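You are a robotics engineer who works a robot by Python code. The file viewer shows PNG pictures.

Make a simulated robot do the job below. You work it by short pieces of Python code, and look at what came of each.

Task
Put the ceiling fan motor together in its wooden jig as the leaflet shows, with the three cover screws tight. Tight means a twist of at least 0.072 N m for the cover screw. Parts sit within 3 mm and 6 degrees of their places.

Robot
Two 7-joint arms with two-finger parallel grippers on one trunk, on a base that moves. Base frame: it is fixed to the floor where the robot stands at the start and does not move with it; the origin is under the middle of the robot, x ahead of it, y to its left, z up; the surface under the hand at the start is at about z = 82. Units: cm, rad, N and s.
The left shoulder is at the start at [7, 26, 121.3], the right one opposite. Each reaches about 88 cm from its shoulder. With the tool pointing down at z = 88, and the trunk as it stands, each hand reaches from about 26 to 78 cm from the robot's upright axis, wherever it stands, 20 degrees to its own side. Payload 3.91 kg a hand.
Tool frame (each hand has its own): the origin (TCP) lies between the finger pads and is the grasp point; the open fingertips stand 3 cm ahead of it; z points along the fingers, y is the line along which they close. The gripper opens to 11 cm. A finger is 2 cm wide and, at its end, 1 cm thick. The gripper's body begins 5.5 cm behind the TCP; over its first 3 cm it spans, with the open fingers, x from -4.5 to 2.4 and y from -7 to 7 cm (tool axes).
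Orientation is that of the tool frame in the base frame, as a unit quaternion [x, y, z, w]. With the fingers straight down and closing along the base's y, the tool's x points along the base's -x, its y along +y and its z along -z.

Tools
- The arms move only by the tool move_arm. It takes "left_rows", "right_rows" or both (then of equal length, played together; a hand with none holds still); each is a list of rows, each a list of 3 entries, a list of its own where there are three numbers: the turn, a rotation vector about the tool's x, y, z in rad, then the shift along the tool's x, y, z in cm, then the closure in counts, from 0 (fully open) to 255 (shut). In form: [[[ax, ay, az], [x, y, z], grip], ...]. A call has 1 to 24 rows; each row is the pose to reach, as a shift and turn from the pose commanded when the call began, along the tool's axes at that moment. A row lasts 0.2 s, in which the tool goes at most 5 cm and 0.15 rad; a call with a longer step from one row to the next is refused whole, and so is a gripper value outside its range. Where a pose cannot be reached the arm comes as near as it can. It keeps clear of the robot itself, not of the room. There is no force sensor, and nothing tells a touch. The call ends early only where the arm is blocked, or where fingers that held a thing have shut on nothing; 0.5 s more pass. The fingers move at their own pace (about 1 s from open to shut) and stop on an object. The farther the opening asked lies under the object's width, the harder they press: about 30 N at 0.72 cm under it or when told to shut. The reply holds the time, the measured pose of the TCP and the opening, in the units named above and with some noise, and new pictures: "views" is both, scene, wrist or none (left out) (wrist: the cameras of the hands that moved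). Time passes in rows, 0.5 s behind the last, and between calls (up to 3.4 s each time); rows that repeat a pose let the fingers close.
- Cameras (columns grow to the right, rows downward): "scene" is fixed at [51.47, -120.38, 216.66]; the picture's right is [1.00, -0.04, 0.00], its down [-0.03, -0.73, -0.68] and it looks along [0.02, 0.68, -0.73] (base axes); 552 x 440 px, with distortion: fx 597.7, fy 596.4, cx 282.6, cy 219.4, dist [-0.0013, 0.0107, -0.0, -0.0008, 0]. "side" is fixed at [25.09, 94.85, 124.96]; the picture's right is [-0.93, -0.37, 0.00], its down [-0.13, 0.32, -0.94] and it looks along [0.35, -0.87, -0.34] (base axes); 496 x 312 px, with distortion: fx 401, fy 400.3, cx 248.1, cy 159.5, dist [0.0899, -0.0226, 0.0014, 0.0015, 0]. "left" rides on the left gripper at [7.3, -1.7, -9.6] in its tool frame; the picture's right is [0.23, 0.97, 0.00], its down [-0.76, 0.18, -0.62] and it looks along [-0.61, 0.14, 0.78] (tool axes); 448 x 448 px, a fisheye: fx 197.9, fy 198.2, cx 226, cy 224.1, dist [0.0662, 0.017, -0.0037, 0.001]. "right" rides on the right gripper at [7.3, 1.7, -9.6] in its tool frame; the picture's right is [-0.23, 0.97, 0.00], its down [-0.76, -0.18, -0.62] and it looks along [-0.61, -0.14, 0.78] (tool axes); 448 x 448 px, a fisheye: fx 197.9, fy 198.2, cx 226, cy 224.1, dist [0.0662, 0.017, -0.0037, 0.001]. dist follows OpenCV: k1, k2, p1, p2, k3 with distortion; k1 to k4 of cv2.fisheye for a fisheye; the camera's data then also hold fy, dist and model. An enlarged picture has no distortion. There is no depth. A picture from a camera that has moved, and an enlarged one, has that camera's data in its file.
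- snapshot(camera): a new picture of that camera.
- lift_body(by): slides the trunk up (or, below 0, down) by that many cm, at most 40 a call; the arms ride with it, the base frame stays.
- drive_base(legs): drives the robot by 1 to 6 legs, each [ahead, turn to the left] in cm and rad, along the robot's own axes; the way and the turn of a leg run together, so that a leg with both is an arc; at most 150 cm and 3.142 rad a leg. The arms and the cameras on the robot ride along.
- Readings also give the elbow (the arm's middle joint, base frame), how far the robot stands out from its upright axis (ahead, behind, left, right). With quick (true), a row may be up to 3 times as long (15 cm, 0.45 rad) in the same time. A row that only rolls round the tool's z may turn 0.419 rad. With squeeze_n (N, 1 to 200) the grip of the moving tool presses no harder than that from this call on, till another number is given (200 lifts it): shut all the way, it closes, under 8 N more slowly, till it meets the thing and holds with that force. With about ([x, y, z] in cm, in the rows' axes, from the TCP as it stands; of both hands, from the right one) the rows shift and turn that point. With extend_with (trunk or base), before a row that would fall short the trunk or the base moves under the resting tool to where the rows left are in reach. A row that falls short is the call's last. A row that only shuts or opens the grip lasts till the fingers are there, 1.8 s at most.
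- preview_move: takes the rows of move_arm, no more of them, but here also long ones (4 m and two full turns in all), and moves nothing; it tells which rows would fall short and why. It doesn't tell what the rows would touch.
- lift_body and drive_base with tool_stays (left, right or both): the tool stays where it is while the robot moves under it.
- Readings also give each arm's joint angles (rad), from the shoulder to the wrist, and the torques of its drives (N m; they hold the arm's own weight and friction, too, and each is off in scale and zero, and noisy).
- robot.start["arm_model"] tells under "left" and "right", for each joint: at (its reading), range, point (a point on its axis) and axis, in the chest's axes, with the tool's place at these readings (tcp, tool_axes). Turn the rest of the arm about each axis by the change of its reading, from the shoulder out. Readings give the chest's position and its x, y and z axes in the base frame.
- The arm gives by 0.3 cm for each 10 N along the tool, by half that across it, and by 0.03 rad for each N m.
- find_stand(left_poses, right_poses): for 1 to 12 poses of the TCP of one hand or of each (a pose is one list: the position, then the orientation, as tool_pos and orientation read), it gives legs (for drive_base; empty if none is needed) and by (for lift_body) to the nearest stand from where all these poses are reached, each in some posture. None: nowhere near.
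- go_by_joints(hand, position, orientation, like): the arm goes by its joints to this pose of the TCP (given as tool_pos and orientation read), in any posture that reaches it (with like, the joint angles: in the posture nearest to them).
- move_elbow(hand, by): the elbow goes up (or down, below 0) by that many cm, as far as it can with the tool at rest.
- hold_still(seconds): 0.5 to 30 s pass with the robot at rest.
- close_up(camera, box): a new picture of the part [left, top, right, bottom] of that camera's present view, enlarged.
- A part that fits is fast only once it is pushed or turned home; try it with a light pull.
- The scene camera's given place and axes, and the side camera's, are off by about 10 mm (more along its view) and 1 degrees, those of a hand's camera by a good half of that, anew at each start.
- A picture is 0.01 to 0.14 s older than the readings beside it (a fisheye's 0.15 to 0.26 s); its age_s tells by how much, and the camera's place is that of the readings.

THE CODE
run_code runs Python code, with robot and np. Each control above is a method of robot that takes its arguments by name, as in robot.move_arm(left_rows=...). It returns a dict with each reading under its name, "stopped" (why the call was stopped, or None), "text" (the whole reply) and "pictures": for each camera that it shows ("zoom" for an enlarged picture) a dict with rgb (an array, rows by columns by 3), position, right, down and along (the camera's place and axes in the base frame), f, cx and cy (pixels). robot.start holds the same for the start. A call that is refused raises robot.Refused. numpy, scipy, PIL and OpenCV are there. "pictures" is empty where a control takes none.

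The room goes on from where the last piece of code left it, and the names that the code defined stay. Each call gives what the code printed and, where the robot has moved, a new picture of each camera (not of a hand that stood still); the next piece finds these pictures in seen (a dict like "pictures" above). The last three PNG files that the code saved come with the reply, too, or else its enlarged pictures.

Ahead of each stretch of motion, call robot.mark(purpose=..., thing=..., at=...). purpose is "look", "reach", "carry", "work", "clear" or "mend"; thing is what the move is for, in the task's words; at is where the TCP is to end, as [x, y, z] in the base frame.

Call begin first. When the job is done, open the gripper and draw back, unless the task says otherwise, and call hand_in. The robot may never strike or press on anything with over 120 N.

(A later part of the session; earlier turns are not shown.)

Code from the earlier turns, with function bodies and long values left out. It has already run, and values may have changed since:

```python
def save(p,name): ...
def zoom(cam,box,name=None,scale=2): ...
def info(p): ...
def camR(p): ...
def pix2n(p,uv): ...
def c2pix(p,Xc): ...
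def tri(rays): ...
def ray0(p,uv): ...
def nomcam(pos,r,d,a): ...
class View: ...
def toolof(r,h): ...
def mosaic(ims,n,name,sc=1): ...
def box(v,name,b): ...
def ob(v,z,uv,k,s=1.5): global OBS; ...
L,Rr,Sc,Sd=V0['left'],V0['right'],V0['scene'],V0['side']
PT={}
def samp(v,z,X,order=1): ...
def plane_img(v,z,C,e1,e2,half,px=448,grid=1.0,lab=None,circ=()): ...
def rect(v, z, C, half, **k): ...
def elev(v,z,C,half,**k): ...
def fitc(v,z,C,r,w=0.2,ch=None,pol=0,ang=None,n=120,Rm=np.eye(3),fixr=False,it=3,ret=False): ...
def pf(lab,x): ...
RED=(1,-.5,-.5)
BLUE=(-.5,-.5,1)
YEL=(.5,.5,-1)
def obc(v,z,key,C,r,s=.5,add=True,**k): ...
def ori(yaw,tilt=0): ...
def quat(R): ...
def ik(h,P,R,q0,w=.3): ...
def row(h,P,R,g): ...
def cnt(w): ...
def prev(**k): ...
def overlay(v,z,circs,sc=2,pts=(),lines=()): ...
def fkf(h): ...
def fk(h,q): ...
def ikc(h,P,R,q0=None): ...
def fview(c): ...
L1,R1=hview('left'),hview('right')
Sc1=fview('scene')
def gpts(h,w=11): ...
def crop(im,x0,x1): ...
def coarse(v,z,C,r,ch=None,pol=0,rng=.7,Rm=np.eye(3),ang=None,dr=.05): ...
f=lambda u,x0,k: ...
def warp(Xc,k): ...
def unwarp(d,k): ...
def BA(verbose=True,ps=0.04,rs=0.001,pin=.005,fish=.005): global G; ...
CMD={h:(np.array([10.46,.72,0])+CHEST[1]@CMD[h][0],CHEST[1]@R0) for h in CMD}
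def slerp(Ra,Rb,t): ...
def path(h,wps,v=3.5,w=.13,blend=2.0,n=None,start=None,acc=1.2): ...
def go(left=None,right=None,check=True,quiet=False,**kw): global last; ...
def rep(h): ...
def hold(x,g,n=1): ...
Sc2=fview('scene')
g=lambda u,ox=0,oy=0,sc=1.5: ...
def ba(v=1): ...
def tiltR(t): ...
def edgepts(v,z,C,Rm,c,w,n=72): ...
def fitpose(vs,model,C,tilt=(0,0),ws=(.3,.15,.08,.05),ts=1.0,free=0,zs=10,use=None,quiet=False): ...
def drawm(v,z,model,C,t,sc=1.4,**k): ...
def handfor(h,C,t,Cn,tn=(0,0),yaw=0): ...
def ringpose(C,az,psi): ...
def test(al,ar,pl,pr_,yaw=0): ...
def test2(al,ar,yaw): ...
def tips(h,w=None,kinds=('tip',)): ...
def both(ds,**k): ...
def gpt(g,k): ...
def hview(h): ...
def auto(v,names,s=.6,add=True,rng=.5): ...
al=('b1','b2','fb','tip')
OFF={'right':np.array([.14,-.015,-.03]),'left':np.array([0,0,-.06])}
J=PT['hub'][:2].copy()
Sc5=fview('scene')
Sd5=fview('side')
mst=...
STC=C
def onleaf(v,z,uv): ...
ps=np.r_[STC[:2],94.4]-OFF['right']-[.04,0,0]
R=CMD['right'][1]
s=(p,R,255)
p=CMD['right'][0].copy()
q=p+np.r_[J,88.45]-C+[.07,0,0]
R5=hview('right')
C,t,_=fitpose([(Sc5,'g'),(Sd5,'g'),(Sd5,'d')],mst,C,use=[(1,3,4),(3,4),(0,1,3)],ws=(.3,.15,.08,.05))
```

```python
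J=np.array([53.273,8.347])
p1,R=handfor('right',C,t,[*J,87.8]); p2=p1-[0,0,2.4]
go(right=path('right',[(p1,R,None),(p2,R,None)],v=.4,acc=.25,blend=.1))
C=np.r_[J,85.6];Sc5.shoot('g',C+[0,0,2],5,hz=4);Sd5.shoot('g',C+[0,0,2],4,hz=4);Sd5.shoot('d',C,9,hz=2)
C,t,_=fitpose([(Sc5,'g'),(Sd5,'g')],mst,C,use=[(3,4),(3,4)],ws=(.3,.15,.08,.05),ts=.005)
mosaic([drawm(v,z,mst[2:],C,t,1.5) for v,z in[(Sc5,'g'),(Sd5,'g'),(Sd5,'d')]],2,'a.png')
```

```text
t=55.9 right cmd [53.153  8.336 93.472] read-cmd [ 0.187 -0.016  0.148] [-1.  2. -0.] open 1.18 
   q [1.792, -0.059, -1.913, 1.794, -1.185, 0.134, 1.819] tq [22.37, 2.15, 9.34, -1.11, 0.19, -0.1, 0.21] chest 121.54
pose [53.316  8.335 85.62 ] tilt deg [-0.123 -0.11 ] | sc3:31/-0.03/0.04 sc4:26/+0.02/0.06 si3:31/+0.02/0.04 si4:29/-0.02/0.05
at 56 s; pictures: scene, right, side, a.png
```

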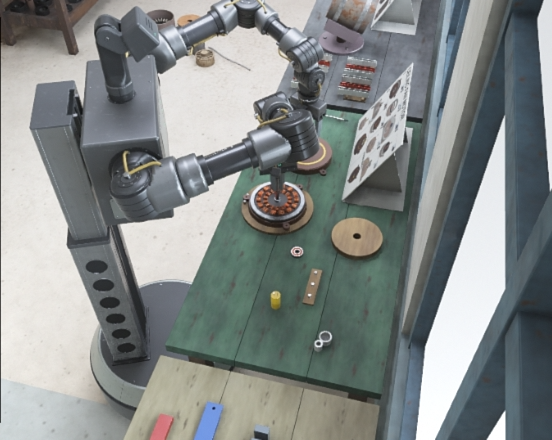

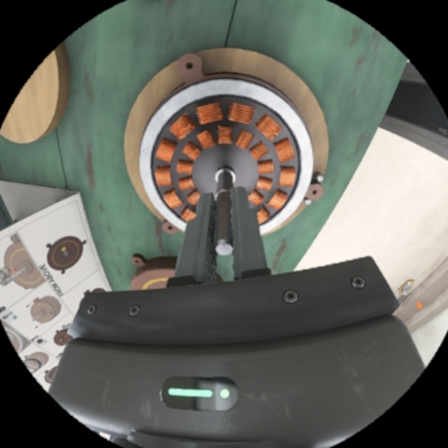

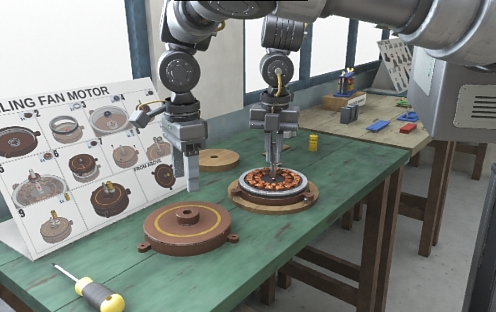

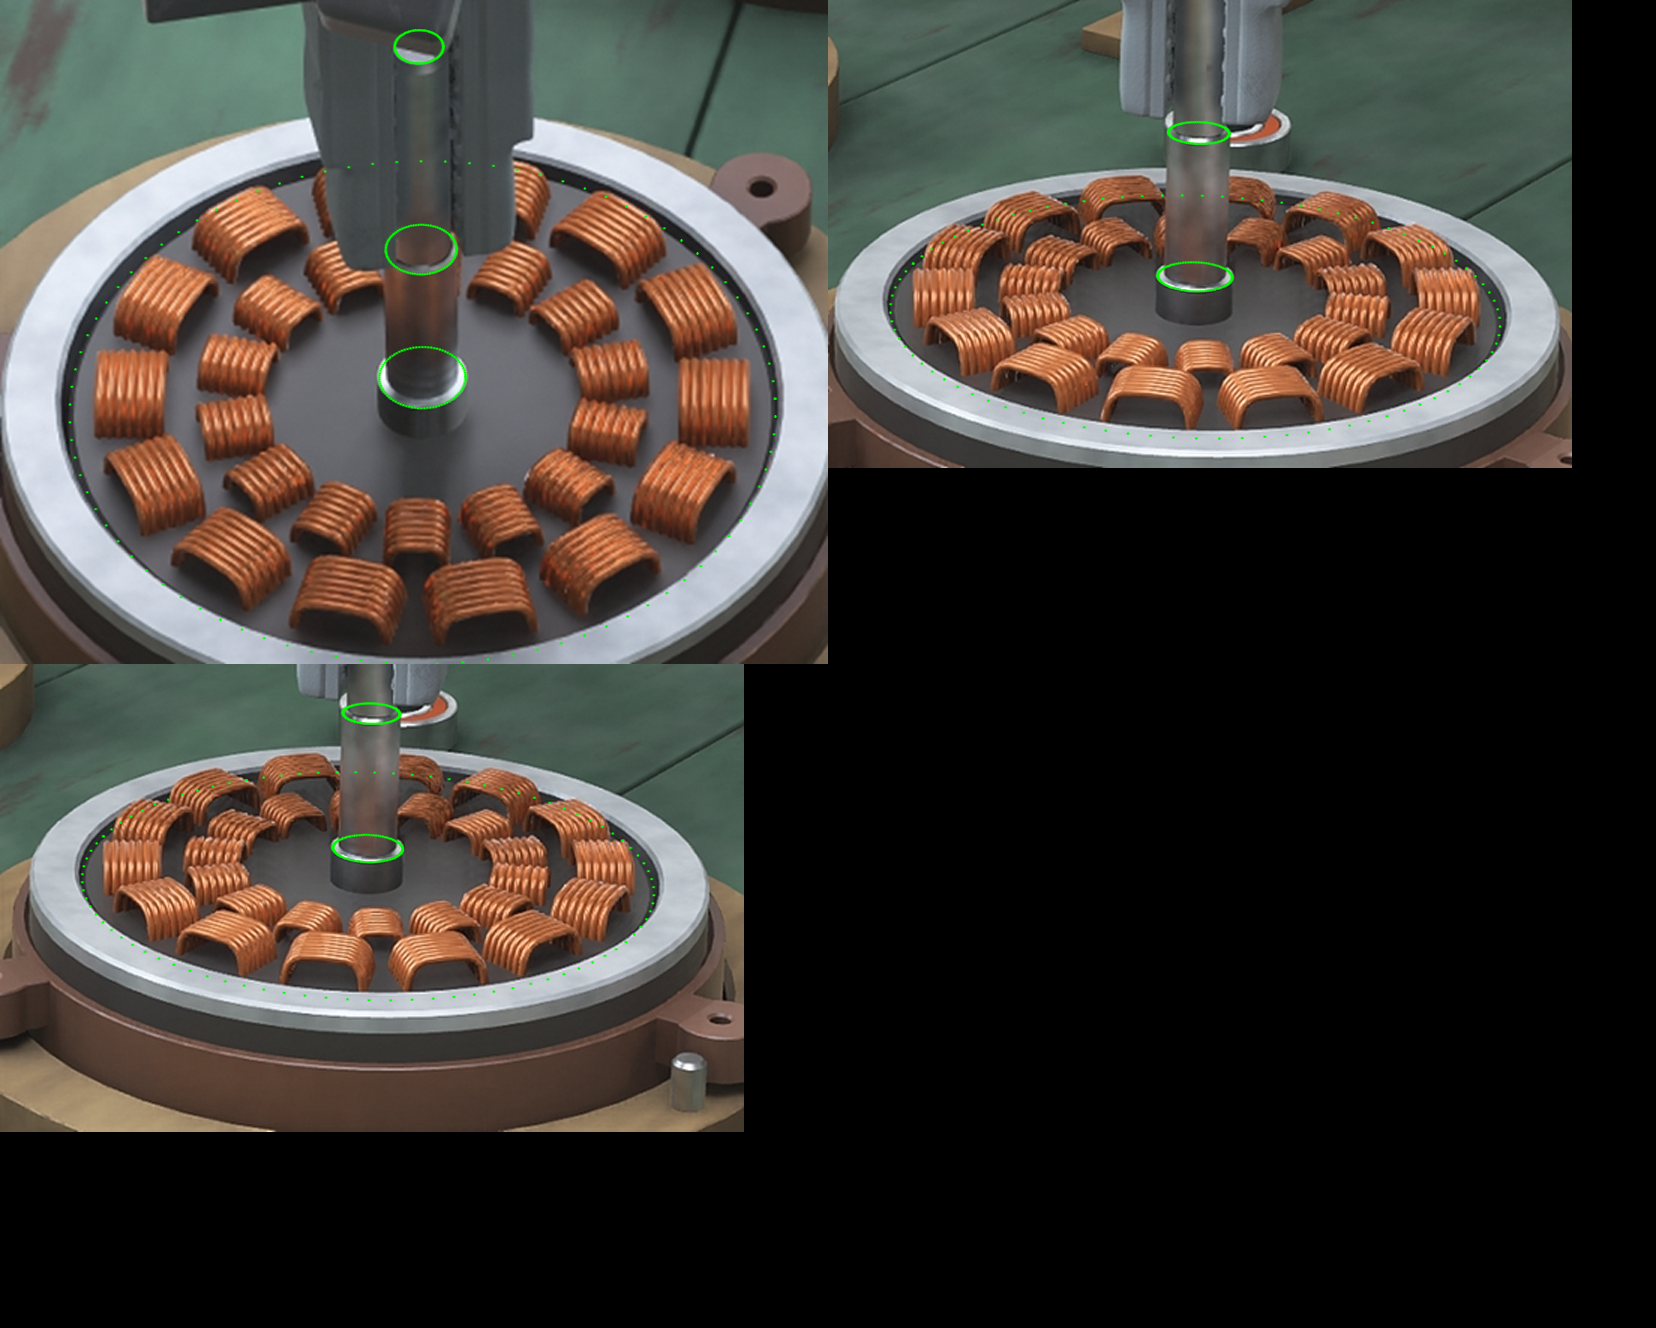

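```python
p=CMD['right'][0].copy(); R=CMD['right'][1]
robot.mark(purpose='work',thing='stator',at=(p-[0,0,.6]).tolist())
go(right=path('right',[(p-[0,0,.6],None,None)],v=.3,acc=.25))
Sc5.shoot('g',C+[0,0,2],5,hz=4);Sd5.shoot('g',C+[0,0,2],4,hz=4)
C,t,_=fitpose([(Sc5,'g'),(Sd5,'g')],mst,C,use=[(3,4),(3,4)],ws=(.3,.15,.08,.05),ts=.005)
assert abs(C[2]-85.6)<.1
pb=PT['red']+[0,0,3+1.3]-OFF['right']
robot.mark(purpose='reach',thing='red bearing',at=(pb-[0,0,1.8]).tolist())
s=(p+[0,0,.15],R,cnt(3.5))
a=[(p,R,255),s]+path('right',[(p+[1.8,-9,0],ori(100),cnt(5)),(pb+[0,0,2.5],None,None),(pb,None,None)],start=s,v=3,acc=.8,blend=2.5)
go(right=a)
R5=hview('right');R5.shoot('r',PT['red'],3.2,hz=1)
mred=[(0,1.433,'all',dict(pol=-1,ch=RED)),(0,1.02,'all',dict(pol=1,ch=RED))]
C,t,mred=fitpose([(Sc1,'red'),(Rr,'red'),(R1,'red'),(L,'red')],mred,PT['red'],ws=(.1,.06),free=.03,zs=.005,ts=.001);print([np.round(c[:2],3) for c in mred])
Cr,t,_=fitpose([(R5,'r')],mred,PT['red'],ts=.003)
C=np.r_[J,85.62];Sc5.shoot('g',C+[0,0,5],3,hz=6);Sd5.shoot('g',C+[0,0,5],3,hz=6)
mst2=mst+[(9.68,.58,'near',dict(pol=-1))]
C,t,_=fitpose([(Sc5,'g'),(Sd5,'g')],mst2,C,use=[(3,4,5),(3,4,6)],ws=(.2,.1,.05)); SH=C+tiltR(t)[:,2]*9.81; print('shaft top',SH); STC2=C
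mosaic([drawm(R5,'r',mred,PT['red'],(0,0),1.3,pts=tips('right'))]+[drawm(v,'g',mst2[3:],C,t,1.3) for v in(Sc5,Sd5)],3,'a.png',.85)
```

```text
t=56.7 right cmd [53.153  8.336 92.872] read-cmd [ 0.147 -0.016  0.748] [-2. -2. -3.] open 1.18 
   q [1.791, -0.061, -1.915, 1.792, -1.185, 0.133, 1.819] tq [16.33, -0.24, 6.21, -0.38, 0.48, 0.14, 0.16] chest 121.56
pose [53.3    8.334 85.619] tilt deg [-0.155 -0.133] | sc3:31/-0.04/0.06 sc4:26/+0.04/0.05 si3:31/+0.00/0.05 si4:28/-0.01/0.05
t=60.4 right cmd [ 58.416 -10.049  87.326] read-cmd [ 0.264 -0.001 -0.036] [ 4.  2. -0.] open 5.02 
   q [1.7, 0.407, -2.087, 1.96, -1.093, -0.058, 1.482] tq [20.02, -0.99, 6.45, 0.47, 0.01, -0.06, 0.17] chest 121.74
pose [ 58.556 -10.058  82.995] tilt deg [-0.001 -0.003] | sc0:72/-0.04/0.05 sc1:72/+0.03/0.04 ri0:72/-0.01/0.04 ri1:72/+0.01/0.03 ri0:72/+0.07/0.07 ri1:72/-0.08/0.08 le0:72/-0.07/0.07 le1:72/+0.05/0.05
[array([-0.015,  1.43 ]), array([-0.016,  1.016])]
pose [58.595 -9.964 82.824] tilt deg [ 0.003 -0.016] | ri0:72/+0.03/0.04 ri1:72/-0.04/0.04
pose [53.385  8.31  85.623] tilt deg [-1.315 -0.503] | sc3:2/-0.07/0.07 sc4:30/+0.01/0.32 sc5:64/+0.15/0.29 si3:31/-0.07/0.08 si4:31/+0.25/0.25 si6:31/-0.04/0.09
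shaft top [53.299  8.535 95.43 ]
at 60 s; pictures: scene, right, side, a.png
```

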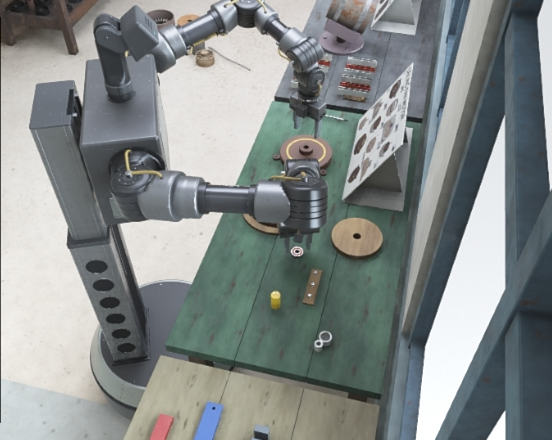

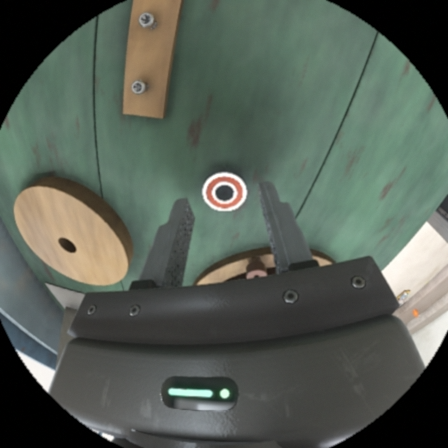

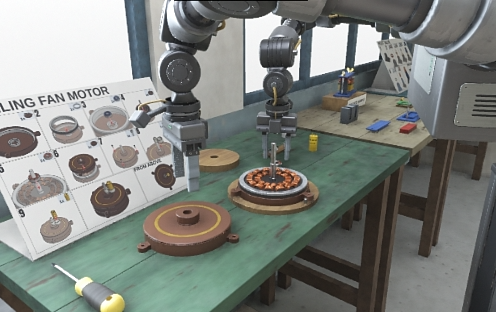

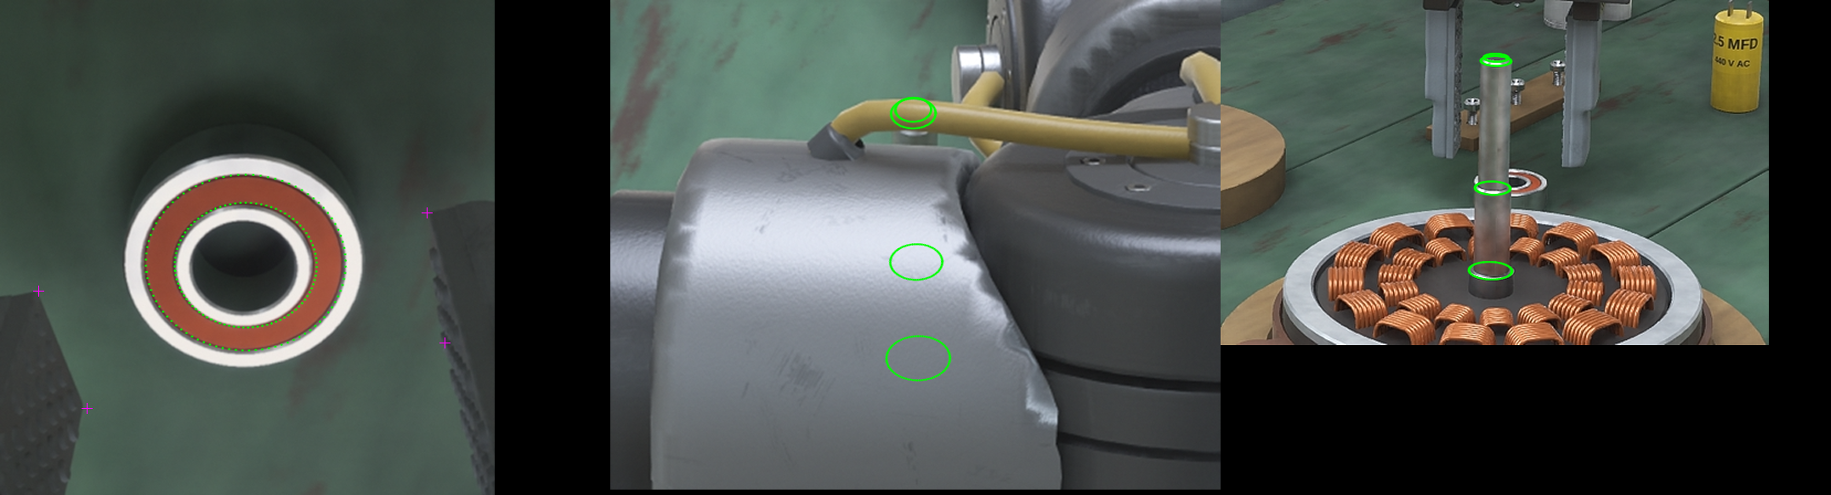

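```python
p=np.array([58.42,-10.05,85.5])
a=path('right',[(p,None,cnt(4.3))],v=1.2,acc=.6); go(right=a+hold(a[-1],255),squeeze_n=15)
q=p+np.r_[J+[.02,0],97.2]-PT['red']+[.03,0,0]
robot.mark(purpose='carry',thing='red bearing',at=[q[0],q[1],90.2])
go(right=path('right',[(p+[0,0,6],None,None),(q+[2,-7,2],None,None),(q+[0,0,1.8],None,None),(q,None,None)],v=3,acc=.6,blend=2.5))
R5=hview('right');C=np.r_[J,97.2]
for v in(R5,Sc5,Sd5): v.shoot('b',C-[0,0,1.5],2.4,hz=2.5)
C,t,_=fitpose([(Sc5,'b'),(Sd5,'b')],mred,C)
Cs=np.r_[J,85.62];Sc5.shoot('g',Cs+[0,0,5],3,hz=6);Sd5.shoot('g',Cs+[0,0,5],3,hz=6)
Cs,ts_,_=fitpose([(Sc5,'g'),(Sd5,'g')],mst2,Cs,use=[(3,4),(3,4,6)],ws=(.2,.1,.05)); SH=Cs+tiltR(ts_)[:,2]*9.81; print('shaft top',SH)
mosaic([overlay(v,'b',[(C,1.43,tiltR(t)),(SH,.46)],1.3) for v in(R5,Sc5,Sd5)]+[drawm(Sc5,'g',mst2[3:],Cs,ts_,1.3)],2,'a.png')
```

```text
t=62.3 right cmd [ 58.42 -10.05  85.5 ] read-cmd [ 0.25 -0.06  0.  ] [ 0. -3.  1.] open 3.37 
   q [1.662, 0.4, -2.096, 1.936, -1.08, -0.093, 1.464] tq [20.5, -0.58, 6.62, 0.82, -0.1, -0.12, 0.27] chest 121.74
t=65.8 right cmd [53.187  8.361 99.704] read-cmd [ 0.243  0.069 -0.034] [ 0. -3.  1.] open 3.37 
   q [1.918, -0.035, -1.852, 1.826, -1.201, 0.26, 1.834] tq [20.05, 1.99, 7.4, -0.95, -0.11, -0.01, 0.27] chest 121.49
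pose [53.318  8.403 97.122] tilt deg [0.076 0.372] | sc0:72/-0.02/0.04 sc1:72/+0.04/0.06 si0:72/+0.08/0.09 si1:72/-0.09/0.11
pose [53.322  8.346 85.612] tilt deg [-0.017  0.197] | sc3:31/-0.02/0.05 sc4:30/-0.01/0.05 si3:31/+0.01/0.05 si4:30/+0.05/0.11 si6:18/-0.03/0.77
shaft top [53.356  8.349 95.422]
at 66 s; pictures: scene, right, side, a.png
```

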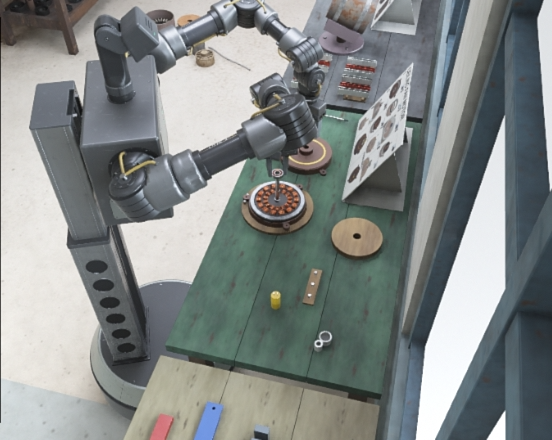

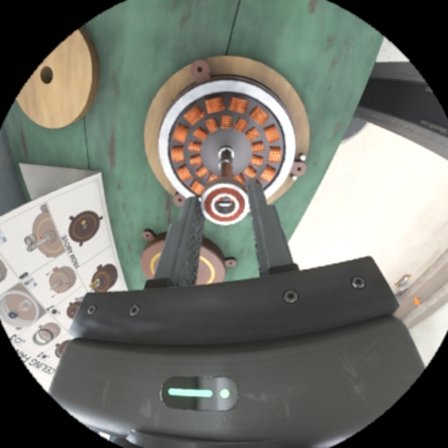

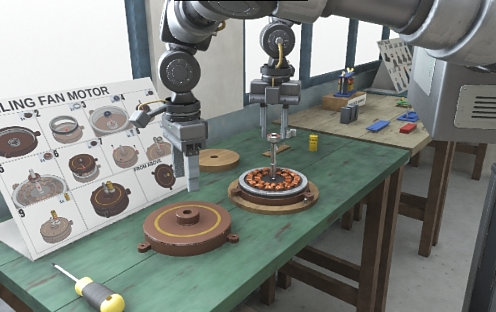

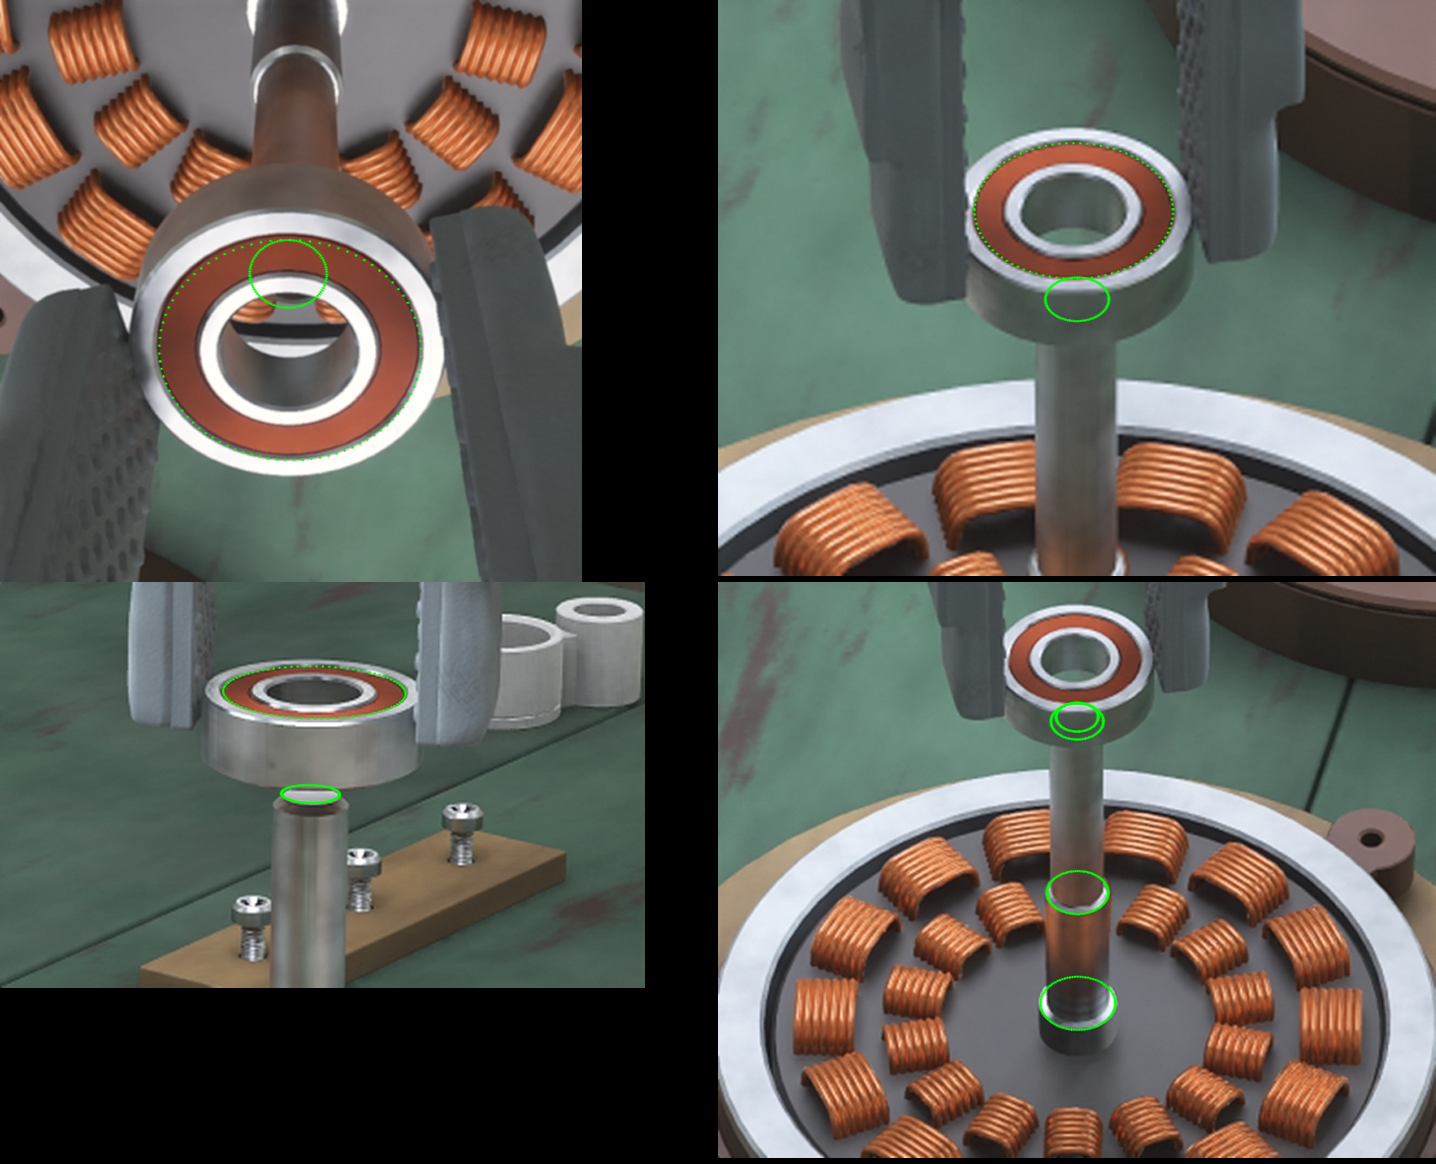

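```python
p1,R=handfor('right',C,t,[53.345,8.347,96.6]);p2=p1+[-.01,0,-5.15]
go(right=path('right',[(p1,R,None),(p2,R,None)],v=.9,acc=.3,blend=.1))
C=np.r_[53.335,8.347,91.45]
for v in(Sc5,Sd5): v.shoot('b',C-[0,0,1],2.4,hz=2)
C,t,_=fitpose([(Sc5,'b'),(Sd5,'b')],mred,C)
d=np.r_[np.array([53.33,8.345])-C[:2],0]; assert np.abs(d).max()<.12 and abs(C[2]-91.45)<.15
q=CMD['right'][0]+d
go(right=path('right',[(q-[0,0,.15],None,None),(q-[0,0,C[2]-87.75],None,None)],v=.5,acc=.2,blend=.05))
C=np.r_[53.33,8.347,87.75]
for v in(Sc5,Sd5): v.shoot('b',C,2.6,hz=2)
Sd5.shoot('g',C+[0,0,4],4,hz=5)
C,t,_=fitpose([(Sc5,'b'),(Sd5,'b')],mred,C)
mosaic([overlay(v,z,[(C,1.43,tiltR(t))],1.3) for v,z in[(Sc5,'b'),(Sd5,'b'),(Sd5,'g')]],2,'a.png')
```

```text
t=68.0 right cmd [53.187  8.309 94.031] read-cmd [ 0.203 -0.059  0.009] [2. 4. 1.] open 3.37 
   q [1.82, -0.059, -1.937, 1.801, -1.147, 0.154, 1.822] tq [19.91, 2.55, 7.34, -0.39, -0.13, -0.06, 0.27] chest 121.49
pose [53.359  8.323 91.448] tilt deg [0.142 0.302] | sc0:63/-0.03/0.04 sc1:59/+0.05/0.06 si0:62/+0.03/0.06 si1:58/-0.04/0.06
t=70.4 right cmd [53.158  8.331 90.333] read-cmd [ 0.232 -0.001 -0.083] [2. 1. 1.] open 3.37 
   q [1.745, -0.075, -1.979, 1.768, -1.126, 0.087, 1.799] tq [19.74, 0.52, 7.29, -0.1, 0.13, -0.01, 0.24] chest 121.47
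pose [53.301  8.376 87.757] tilt deg [0.214 0.279] | sc0:60/-0.02/0.05 sc1:56/+0.04/0.06 si0:60/+0.03/0.06 si1:55/-0.02/0.08
at 70 s; pictures: scene, right, side, a.png
```

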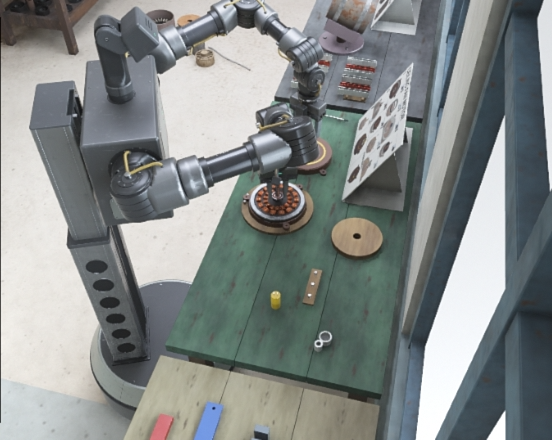

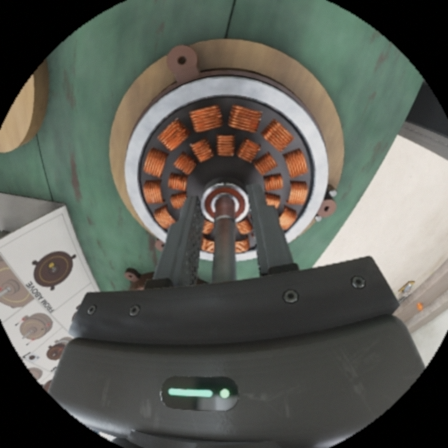

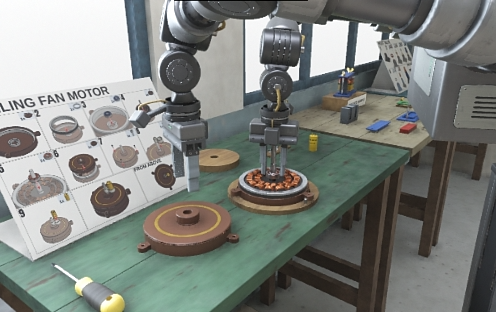

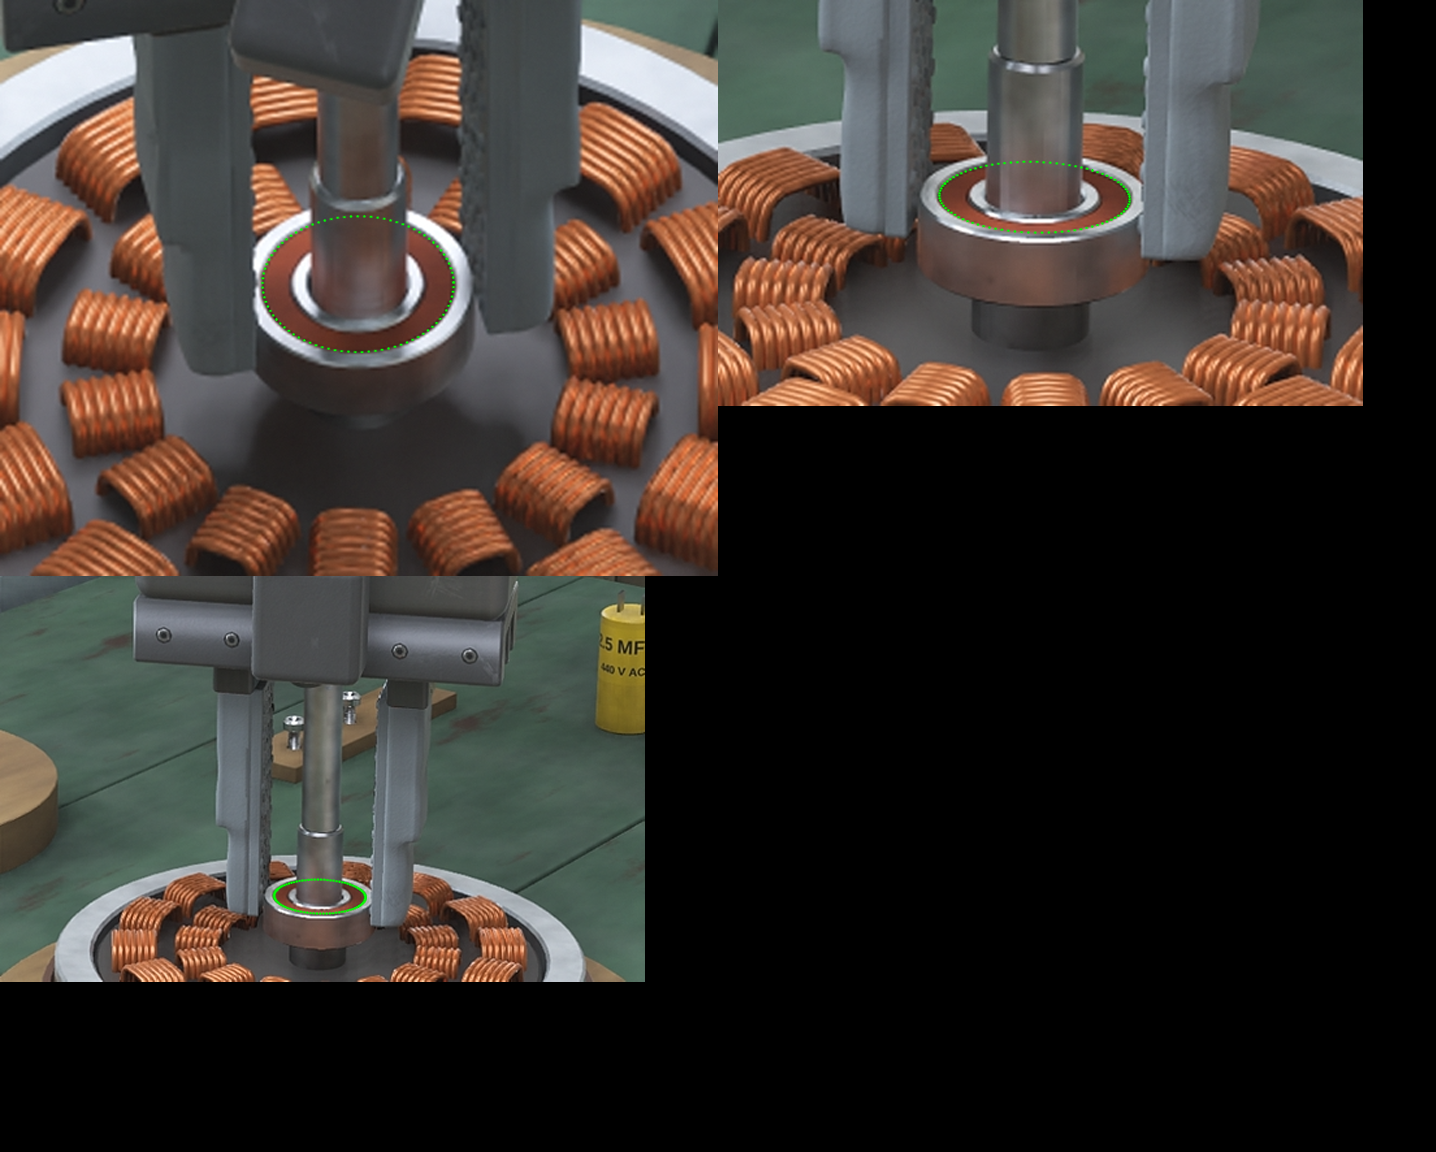

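```python
p=CMD['right'][0].copy(); R=CMD['right'][1]
robot.mark(purpose='work',thing='red bearing',at=(p+[0,0,.2]).tolist())
s=(p,R,cnt(4.1))
a=[s]+path('right',[(p+[0,0,1.0],None,None)],start=s,v=.8,acc=.5); a+=hold(a[-1],cnt(2.1))
a+=path('right',[(p-[0,0,.2],None,None)],start=a[-1],v=.5,acc=.3)
go(right=a)
C=np.r_[53.33,8.347,87.56]
for v in(Sc5,Sd5): v.shoot('b',C,2.6,hz=2)
C,t,_=fitpose([(Sc5,'b'),(Sd5,'b')],mred,C,ts=.003)
L5=hview('left'); ims=auto(L5,['yel','boss','cC'],add=False)
mosaic([overlay(v,z,[(C,1.43,tiltR(t))],1.) for v,z in[(Sc5,'b'),(Sd5,'b')]],2,'a.png');mosaic(ims,3,'b.png')
```

```text
t=73.7 right cmd [53.158  8.331 90.133] read-cmd [0.172 0.209 0.487] [2. 1. 1.] open 2.05 
   q [1.747, -0.072, -1.972, 1.765, -1.133, 0.091, 1.796] tq [14.72, 0.98, 3.98, 0.49, -0.1, -0.05, 0.23] chest 121.51
pose [53.287  8.351 87.565] tilt deg [0.014 0.035] | sc0:30/-0.06/0.09 sc1:45/+0.09/0.11 si0:34/+0.08/0.09 si1:44/-0.01/0.08
left yel d [0.051 0.05  0.   ] r 6.595 mad 0.003 ok 0.97
left boss d [0.063 0.042 0.   ] r 0.949 mad 0.004 ok 1.00
left cC d [ 0.069 -0.062  0.   ] r 0.384 mad 0.001 ok 1.00
at 74 s; pictures: scene, right, side, a.png, b.png
```

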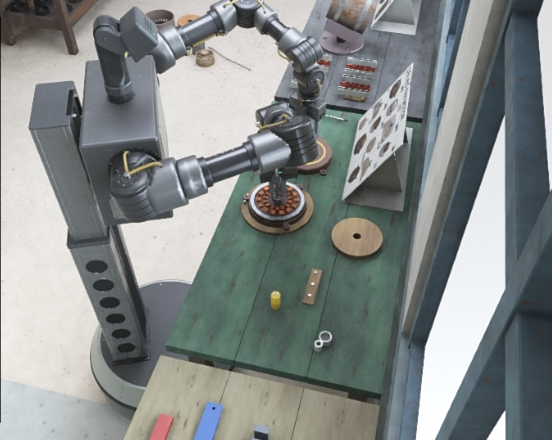

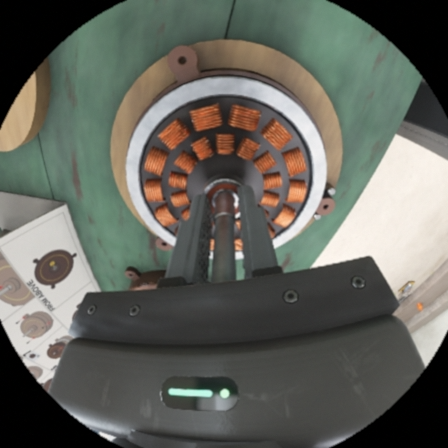

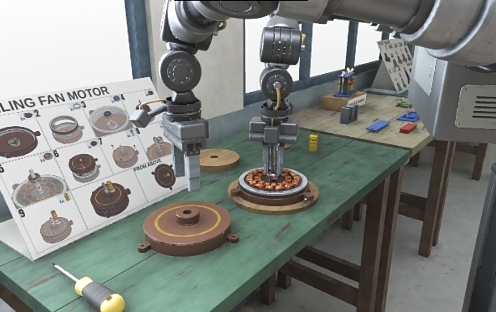

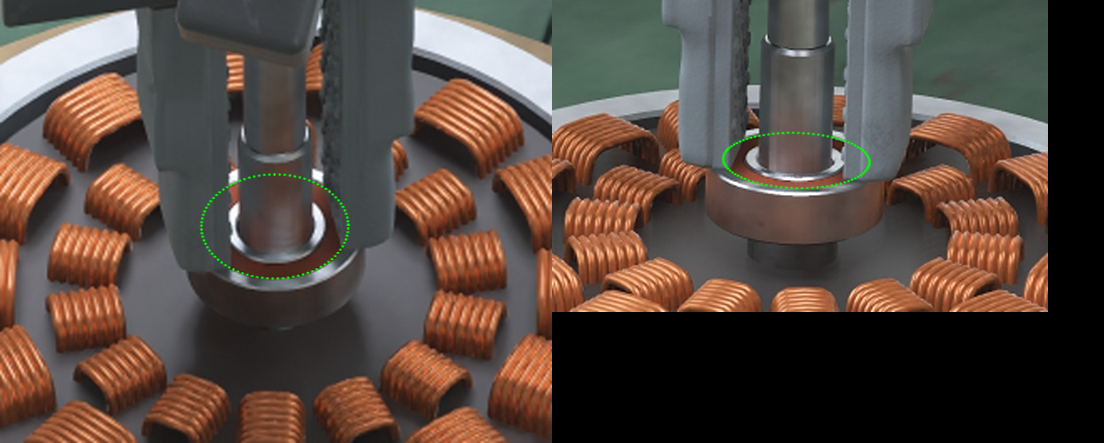

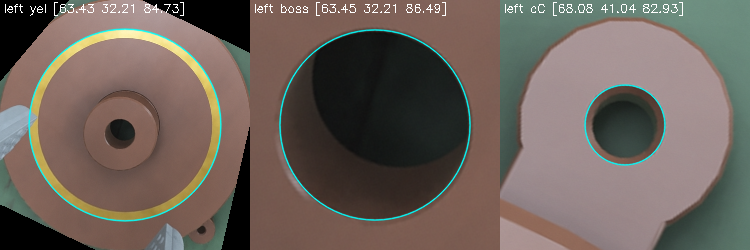

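```python
p=CMD['right'][0].copy(); R=CMD['right'][1]
def screwgrip(k,psi,dz): R=ori(psi); return PT[k]+R[:,0]*.45+[0,0,3+dz]-OFF['right'],R
ps,Rs=screwgrip('s3',104.3,1.2)
a=path('right',[(p+[0,0,2.5],None,cnt(2.8)),(p+[1.2,-6.5,3],None,None),(ps+[0,0,2.5],Rs,cnt(2.3)),(ps,None,None)],v=3.3,acc=.8,blend=1.5)
pc=np.array([63.42,32.19,88.08])
b=path('left',[(pc,None,cnt(6.2))],n=len(a))
robot.mark(purpose='reach',thing='top cover',at=pc.tolist())
go(right=a,left=b)
L5=hview('left');Sd6=fview('side');Sc6=fview('scene'); ims=auto(L5,['yel','boss','cC'],add=False)
Sd6.shoot('g',pc,4,hz=4);Sc6.shoot('g',pc,4,hz=4)
mosaic([overlay(v,'g',[],1.5,pts=tips('left',kinds=al)) for v in(Sc6,Sd6)],2,'a.png')
```

```text
t=77.6 left cmd [63.42 32.19 88.08] read-cmd [-0.02  0.   -0.15] [-0. -4. -1.] open 6.38 
   q [1.691, 0.424, -2.079, 1.515, -1.117, 0.133, 0.257] tq [22.42, -1.69, 7.04, -3.04, 0.56, -0.25, 0.46] chest 121.49
t=77.6 right cmd [ 61.183 -26.51   88.031] read-cmd [ 0.137  0.03  -0.021] [ 2. -1. -3.] open 2.18 
   q [1.77, 0.82, -2.164, 1.958, -1.103, -0.038, 0.993] tq [18.41, -2.33, 6.77, 0.69, -0.01, -0.04, 0.26] chest 121.49
left yel d [-0.001  0.097  0.   ] r 6.578 mad 0.003 ok 0.83
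left boss d [0.004 0.1   0.   ] r 0.943 mad 0.001 ok 1.00
left cC d [ 0.006 -0.034  0.   ] r 0.382 mad 0.001 ok 1.00
at 78 s; pictures: scene, right, left, side, a.png
```

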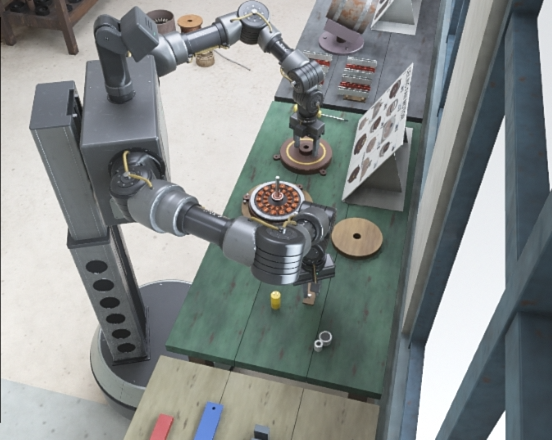

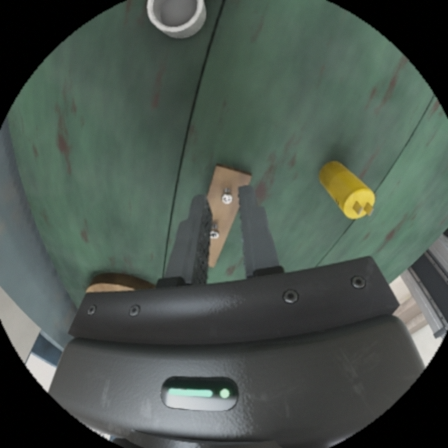

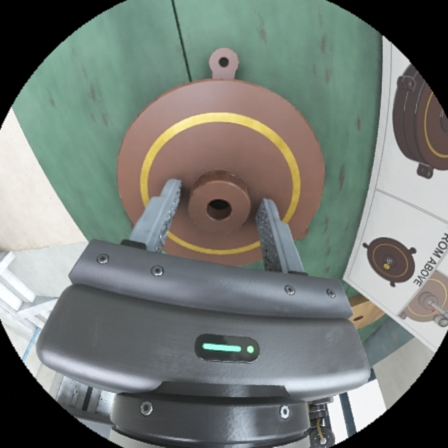

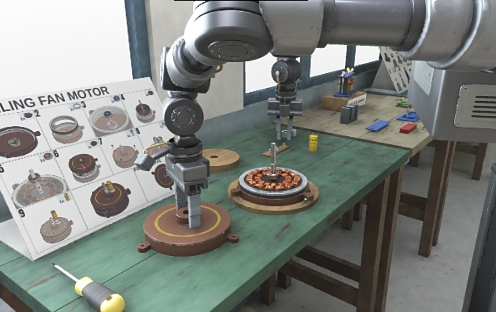

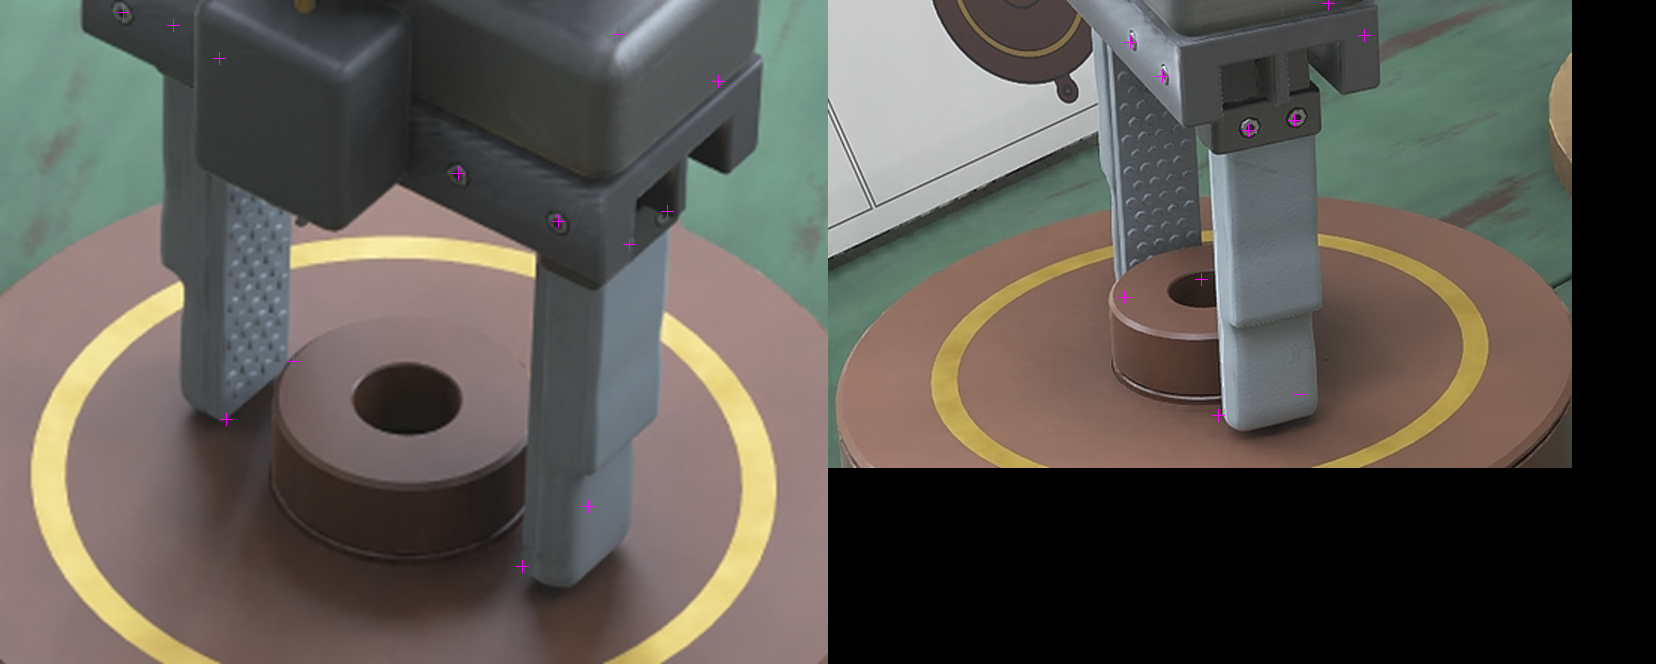

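```python
mcov=[(0,6.6,'all',dict(pol=-1,ch=YEL,min=6)),(0,6.0,'all',dict(pol=1,ch=YEL,min=6)),(1.76,.95,'all',dict(pol=1))]
C0,t,mcov=fitpose([(Sc2,'yel'),(Sd,'cover'),(Sc2,'boss'),(Sd,'boss')],mcov,PT['yel'],ws=(.2,.1,.05),free=.1,zs=.01,use=[(0,1),(0,1),(2,),(2,)]);print([np.round(c[:2],3) for c in mcov])
Cs=np.r_[J,85.62];Sc6.shoot('g',Cs+[0,0,5],3,hz=6);Sd6.shoot('g',Cs+[0,0,5],3,hz=6)
Cs,ts_,_=fitpose([(Sc6,'g'),(Sd6,'g')],mst2,Cs,use=[(3,4,5),(3,4,6)],ws=(.15,.1,.05),zs=.02); SH=Cs+tiltR(ts_)[:,2]*9.81; print('shaft top',SH)
auto(Sc6,['eA','eC'],add=False)
p=CMD['left'][0].copy(); R=CMD['left'][1]; s=(p,R,255)
robot.mark(purpose='carry',thing='top cover',at=[53.3,8.35,90.9])
go(left=[s,s]+path('left',[(p+[0,0,1.5],None,None)],start=s,v=.7,acc=.3),squeeze_n=200)
C=C0+[0,0,1.5]
for v in(Sc6,Sd6): v.shoot('c',C,8,hz=2)
C,t,_=fitpose([(Sc6,'c'),(Sd6,'c')],mcov,C)
assert abs(C[2]-C0[2]-1.5)<.2 and np.abs(t).max()<.03
q,Rq=handfor('left',C,t,[53.33,8.35,99.5],yaw=-18.0)
go(left=path('left',[(p+[0,0,9],None,None),(p+[-1.5,-4,15.3],slerp(R,Rq,.3),None),(q+[0,0,.5],Rq,None),(q-[0,0,2],None,None)],v=2.6,acc=.45,blend=1.5))
C=np.r_[53.33,8.35,97.5]
for v in(Sc6,Sd6): v.shoot('c',C-[0,0,2],11,hz=3)
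C,t,_=fitpose([(Sc6,'c'),(Sd6,'c')],mcov,C)
mosaic([drawm(v,'c',mcov,C,t,1.5) for v in(Sc6,Sd6)],2,'a.png')
```

```text
pose [63.379 32.149 84.731] tilt deg [-0.019  0.076] | sc0:72/-0.03/0.07 sc1:72/+0.00/0.05 si0:72/+0.02/0.06 si1:72/-0.03/0.05 sc2:72/-0.04/0.07 si2:72/+0.05/0.06
[array([0.01 , 6.596]), array([0.009, 5.988]), array([1.742, 0.942])]
pose [53.359  8.362 85.607] tilt deg [ 0.138 -0.18 ] | sc3:26/+0.06/0.40 sc4:30/+0.02/0.06 sc5:72/+0.13/0.13 si3:14/+0.02/0.54 si4:31/+0.07/0.09 si6:31/-0.63/0.63
shaft top [53.328  8.339 95.417]
scene eA d [ 0.002 -0.019  0.   ] r 0.250 mad 0.003 ok 1.00
scene eC d [ 0.01  -0.008  0.   ] r 0.252 mad 0.003 ok 1.00
t=79.9 left cmd [63.42 32.19 89.58] read-cmd [ 0.05  0.05 -0.16] [ 1. -2. -2.] open 4.65 
   q [1.737, 0.424, -2.098, 1.539, -1.117, 0.162, 0.276] tq [24.22, -1.92, 8.51, -3.77, 0.37, -0.26, 0.4] chest 121.42
pose [63.384 32.166 86.233] tilt deg [0.041 0.084] | sc0:62/-0.09/0.09 sc1:62/-0.07/0.07 sc2:72/-0.04/0.13 si0:63/+0.00/0.08 si1:63/-0.02/0.06 si2:44/-0.03/0.29
t=84.4 left cmd [ 53.367   8.366 100.847] read-cmd [ 0.013 -0.136 -0.057] [-0. -1.  1.] open 4.65 
   q [1.957, 0.019, -1.866, 1.887, -1.18, 0.276, 0.717] tq [20.7, 1.62, 8.02, -4.38, 0.4, -0.28, 0.41] chest 121.51
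pose [53.353  8.278 97.526] tilt deg [-0.048  0.004] | sc0:61/-0.12/0.13 sc1:60/-0.05/0.08 sc2:54/-0.01/0.15 si0:63/-0.03/0.07 si1:62/-0.03/0.06 si2:59/-0.34/0.40
at 84 s; pictures: scene, left, side, a.png
```

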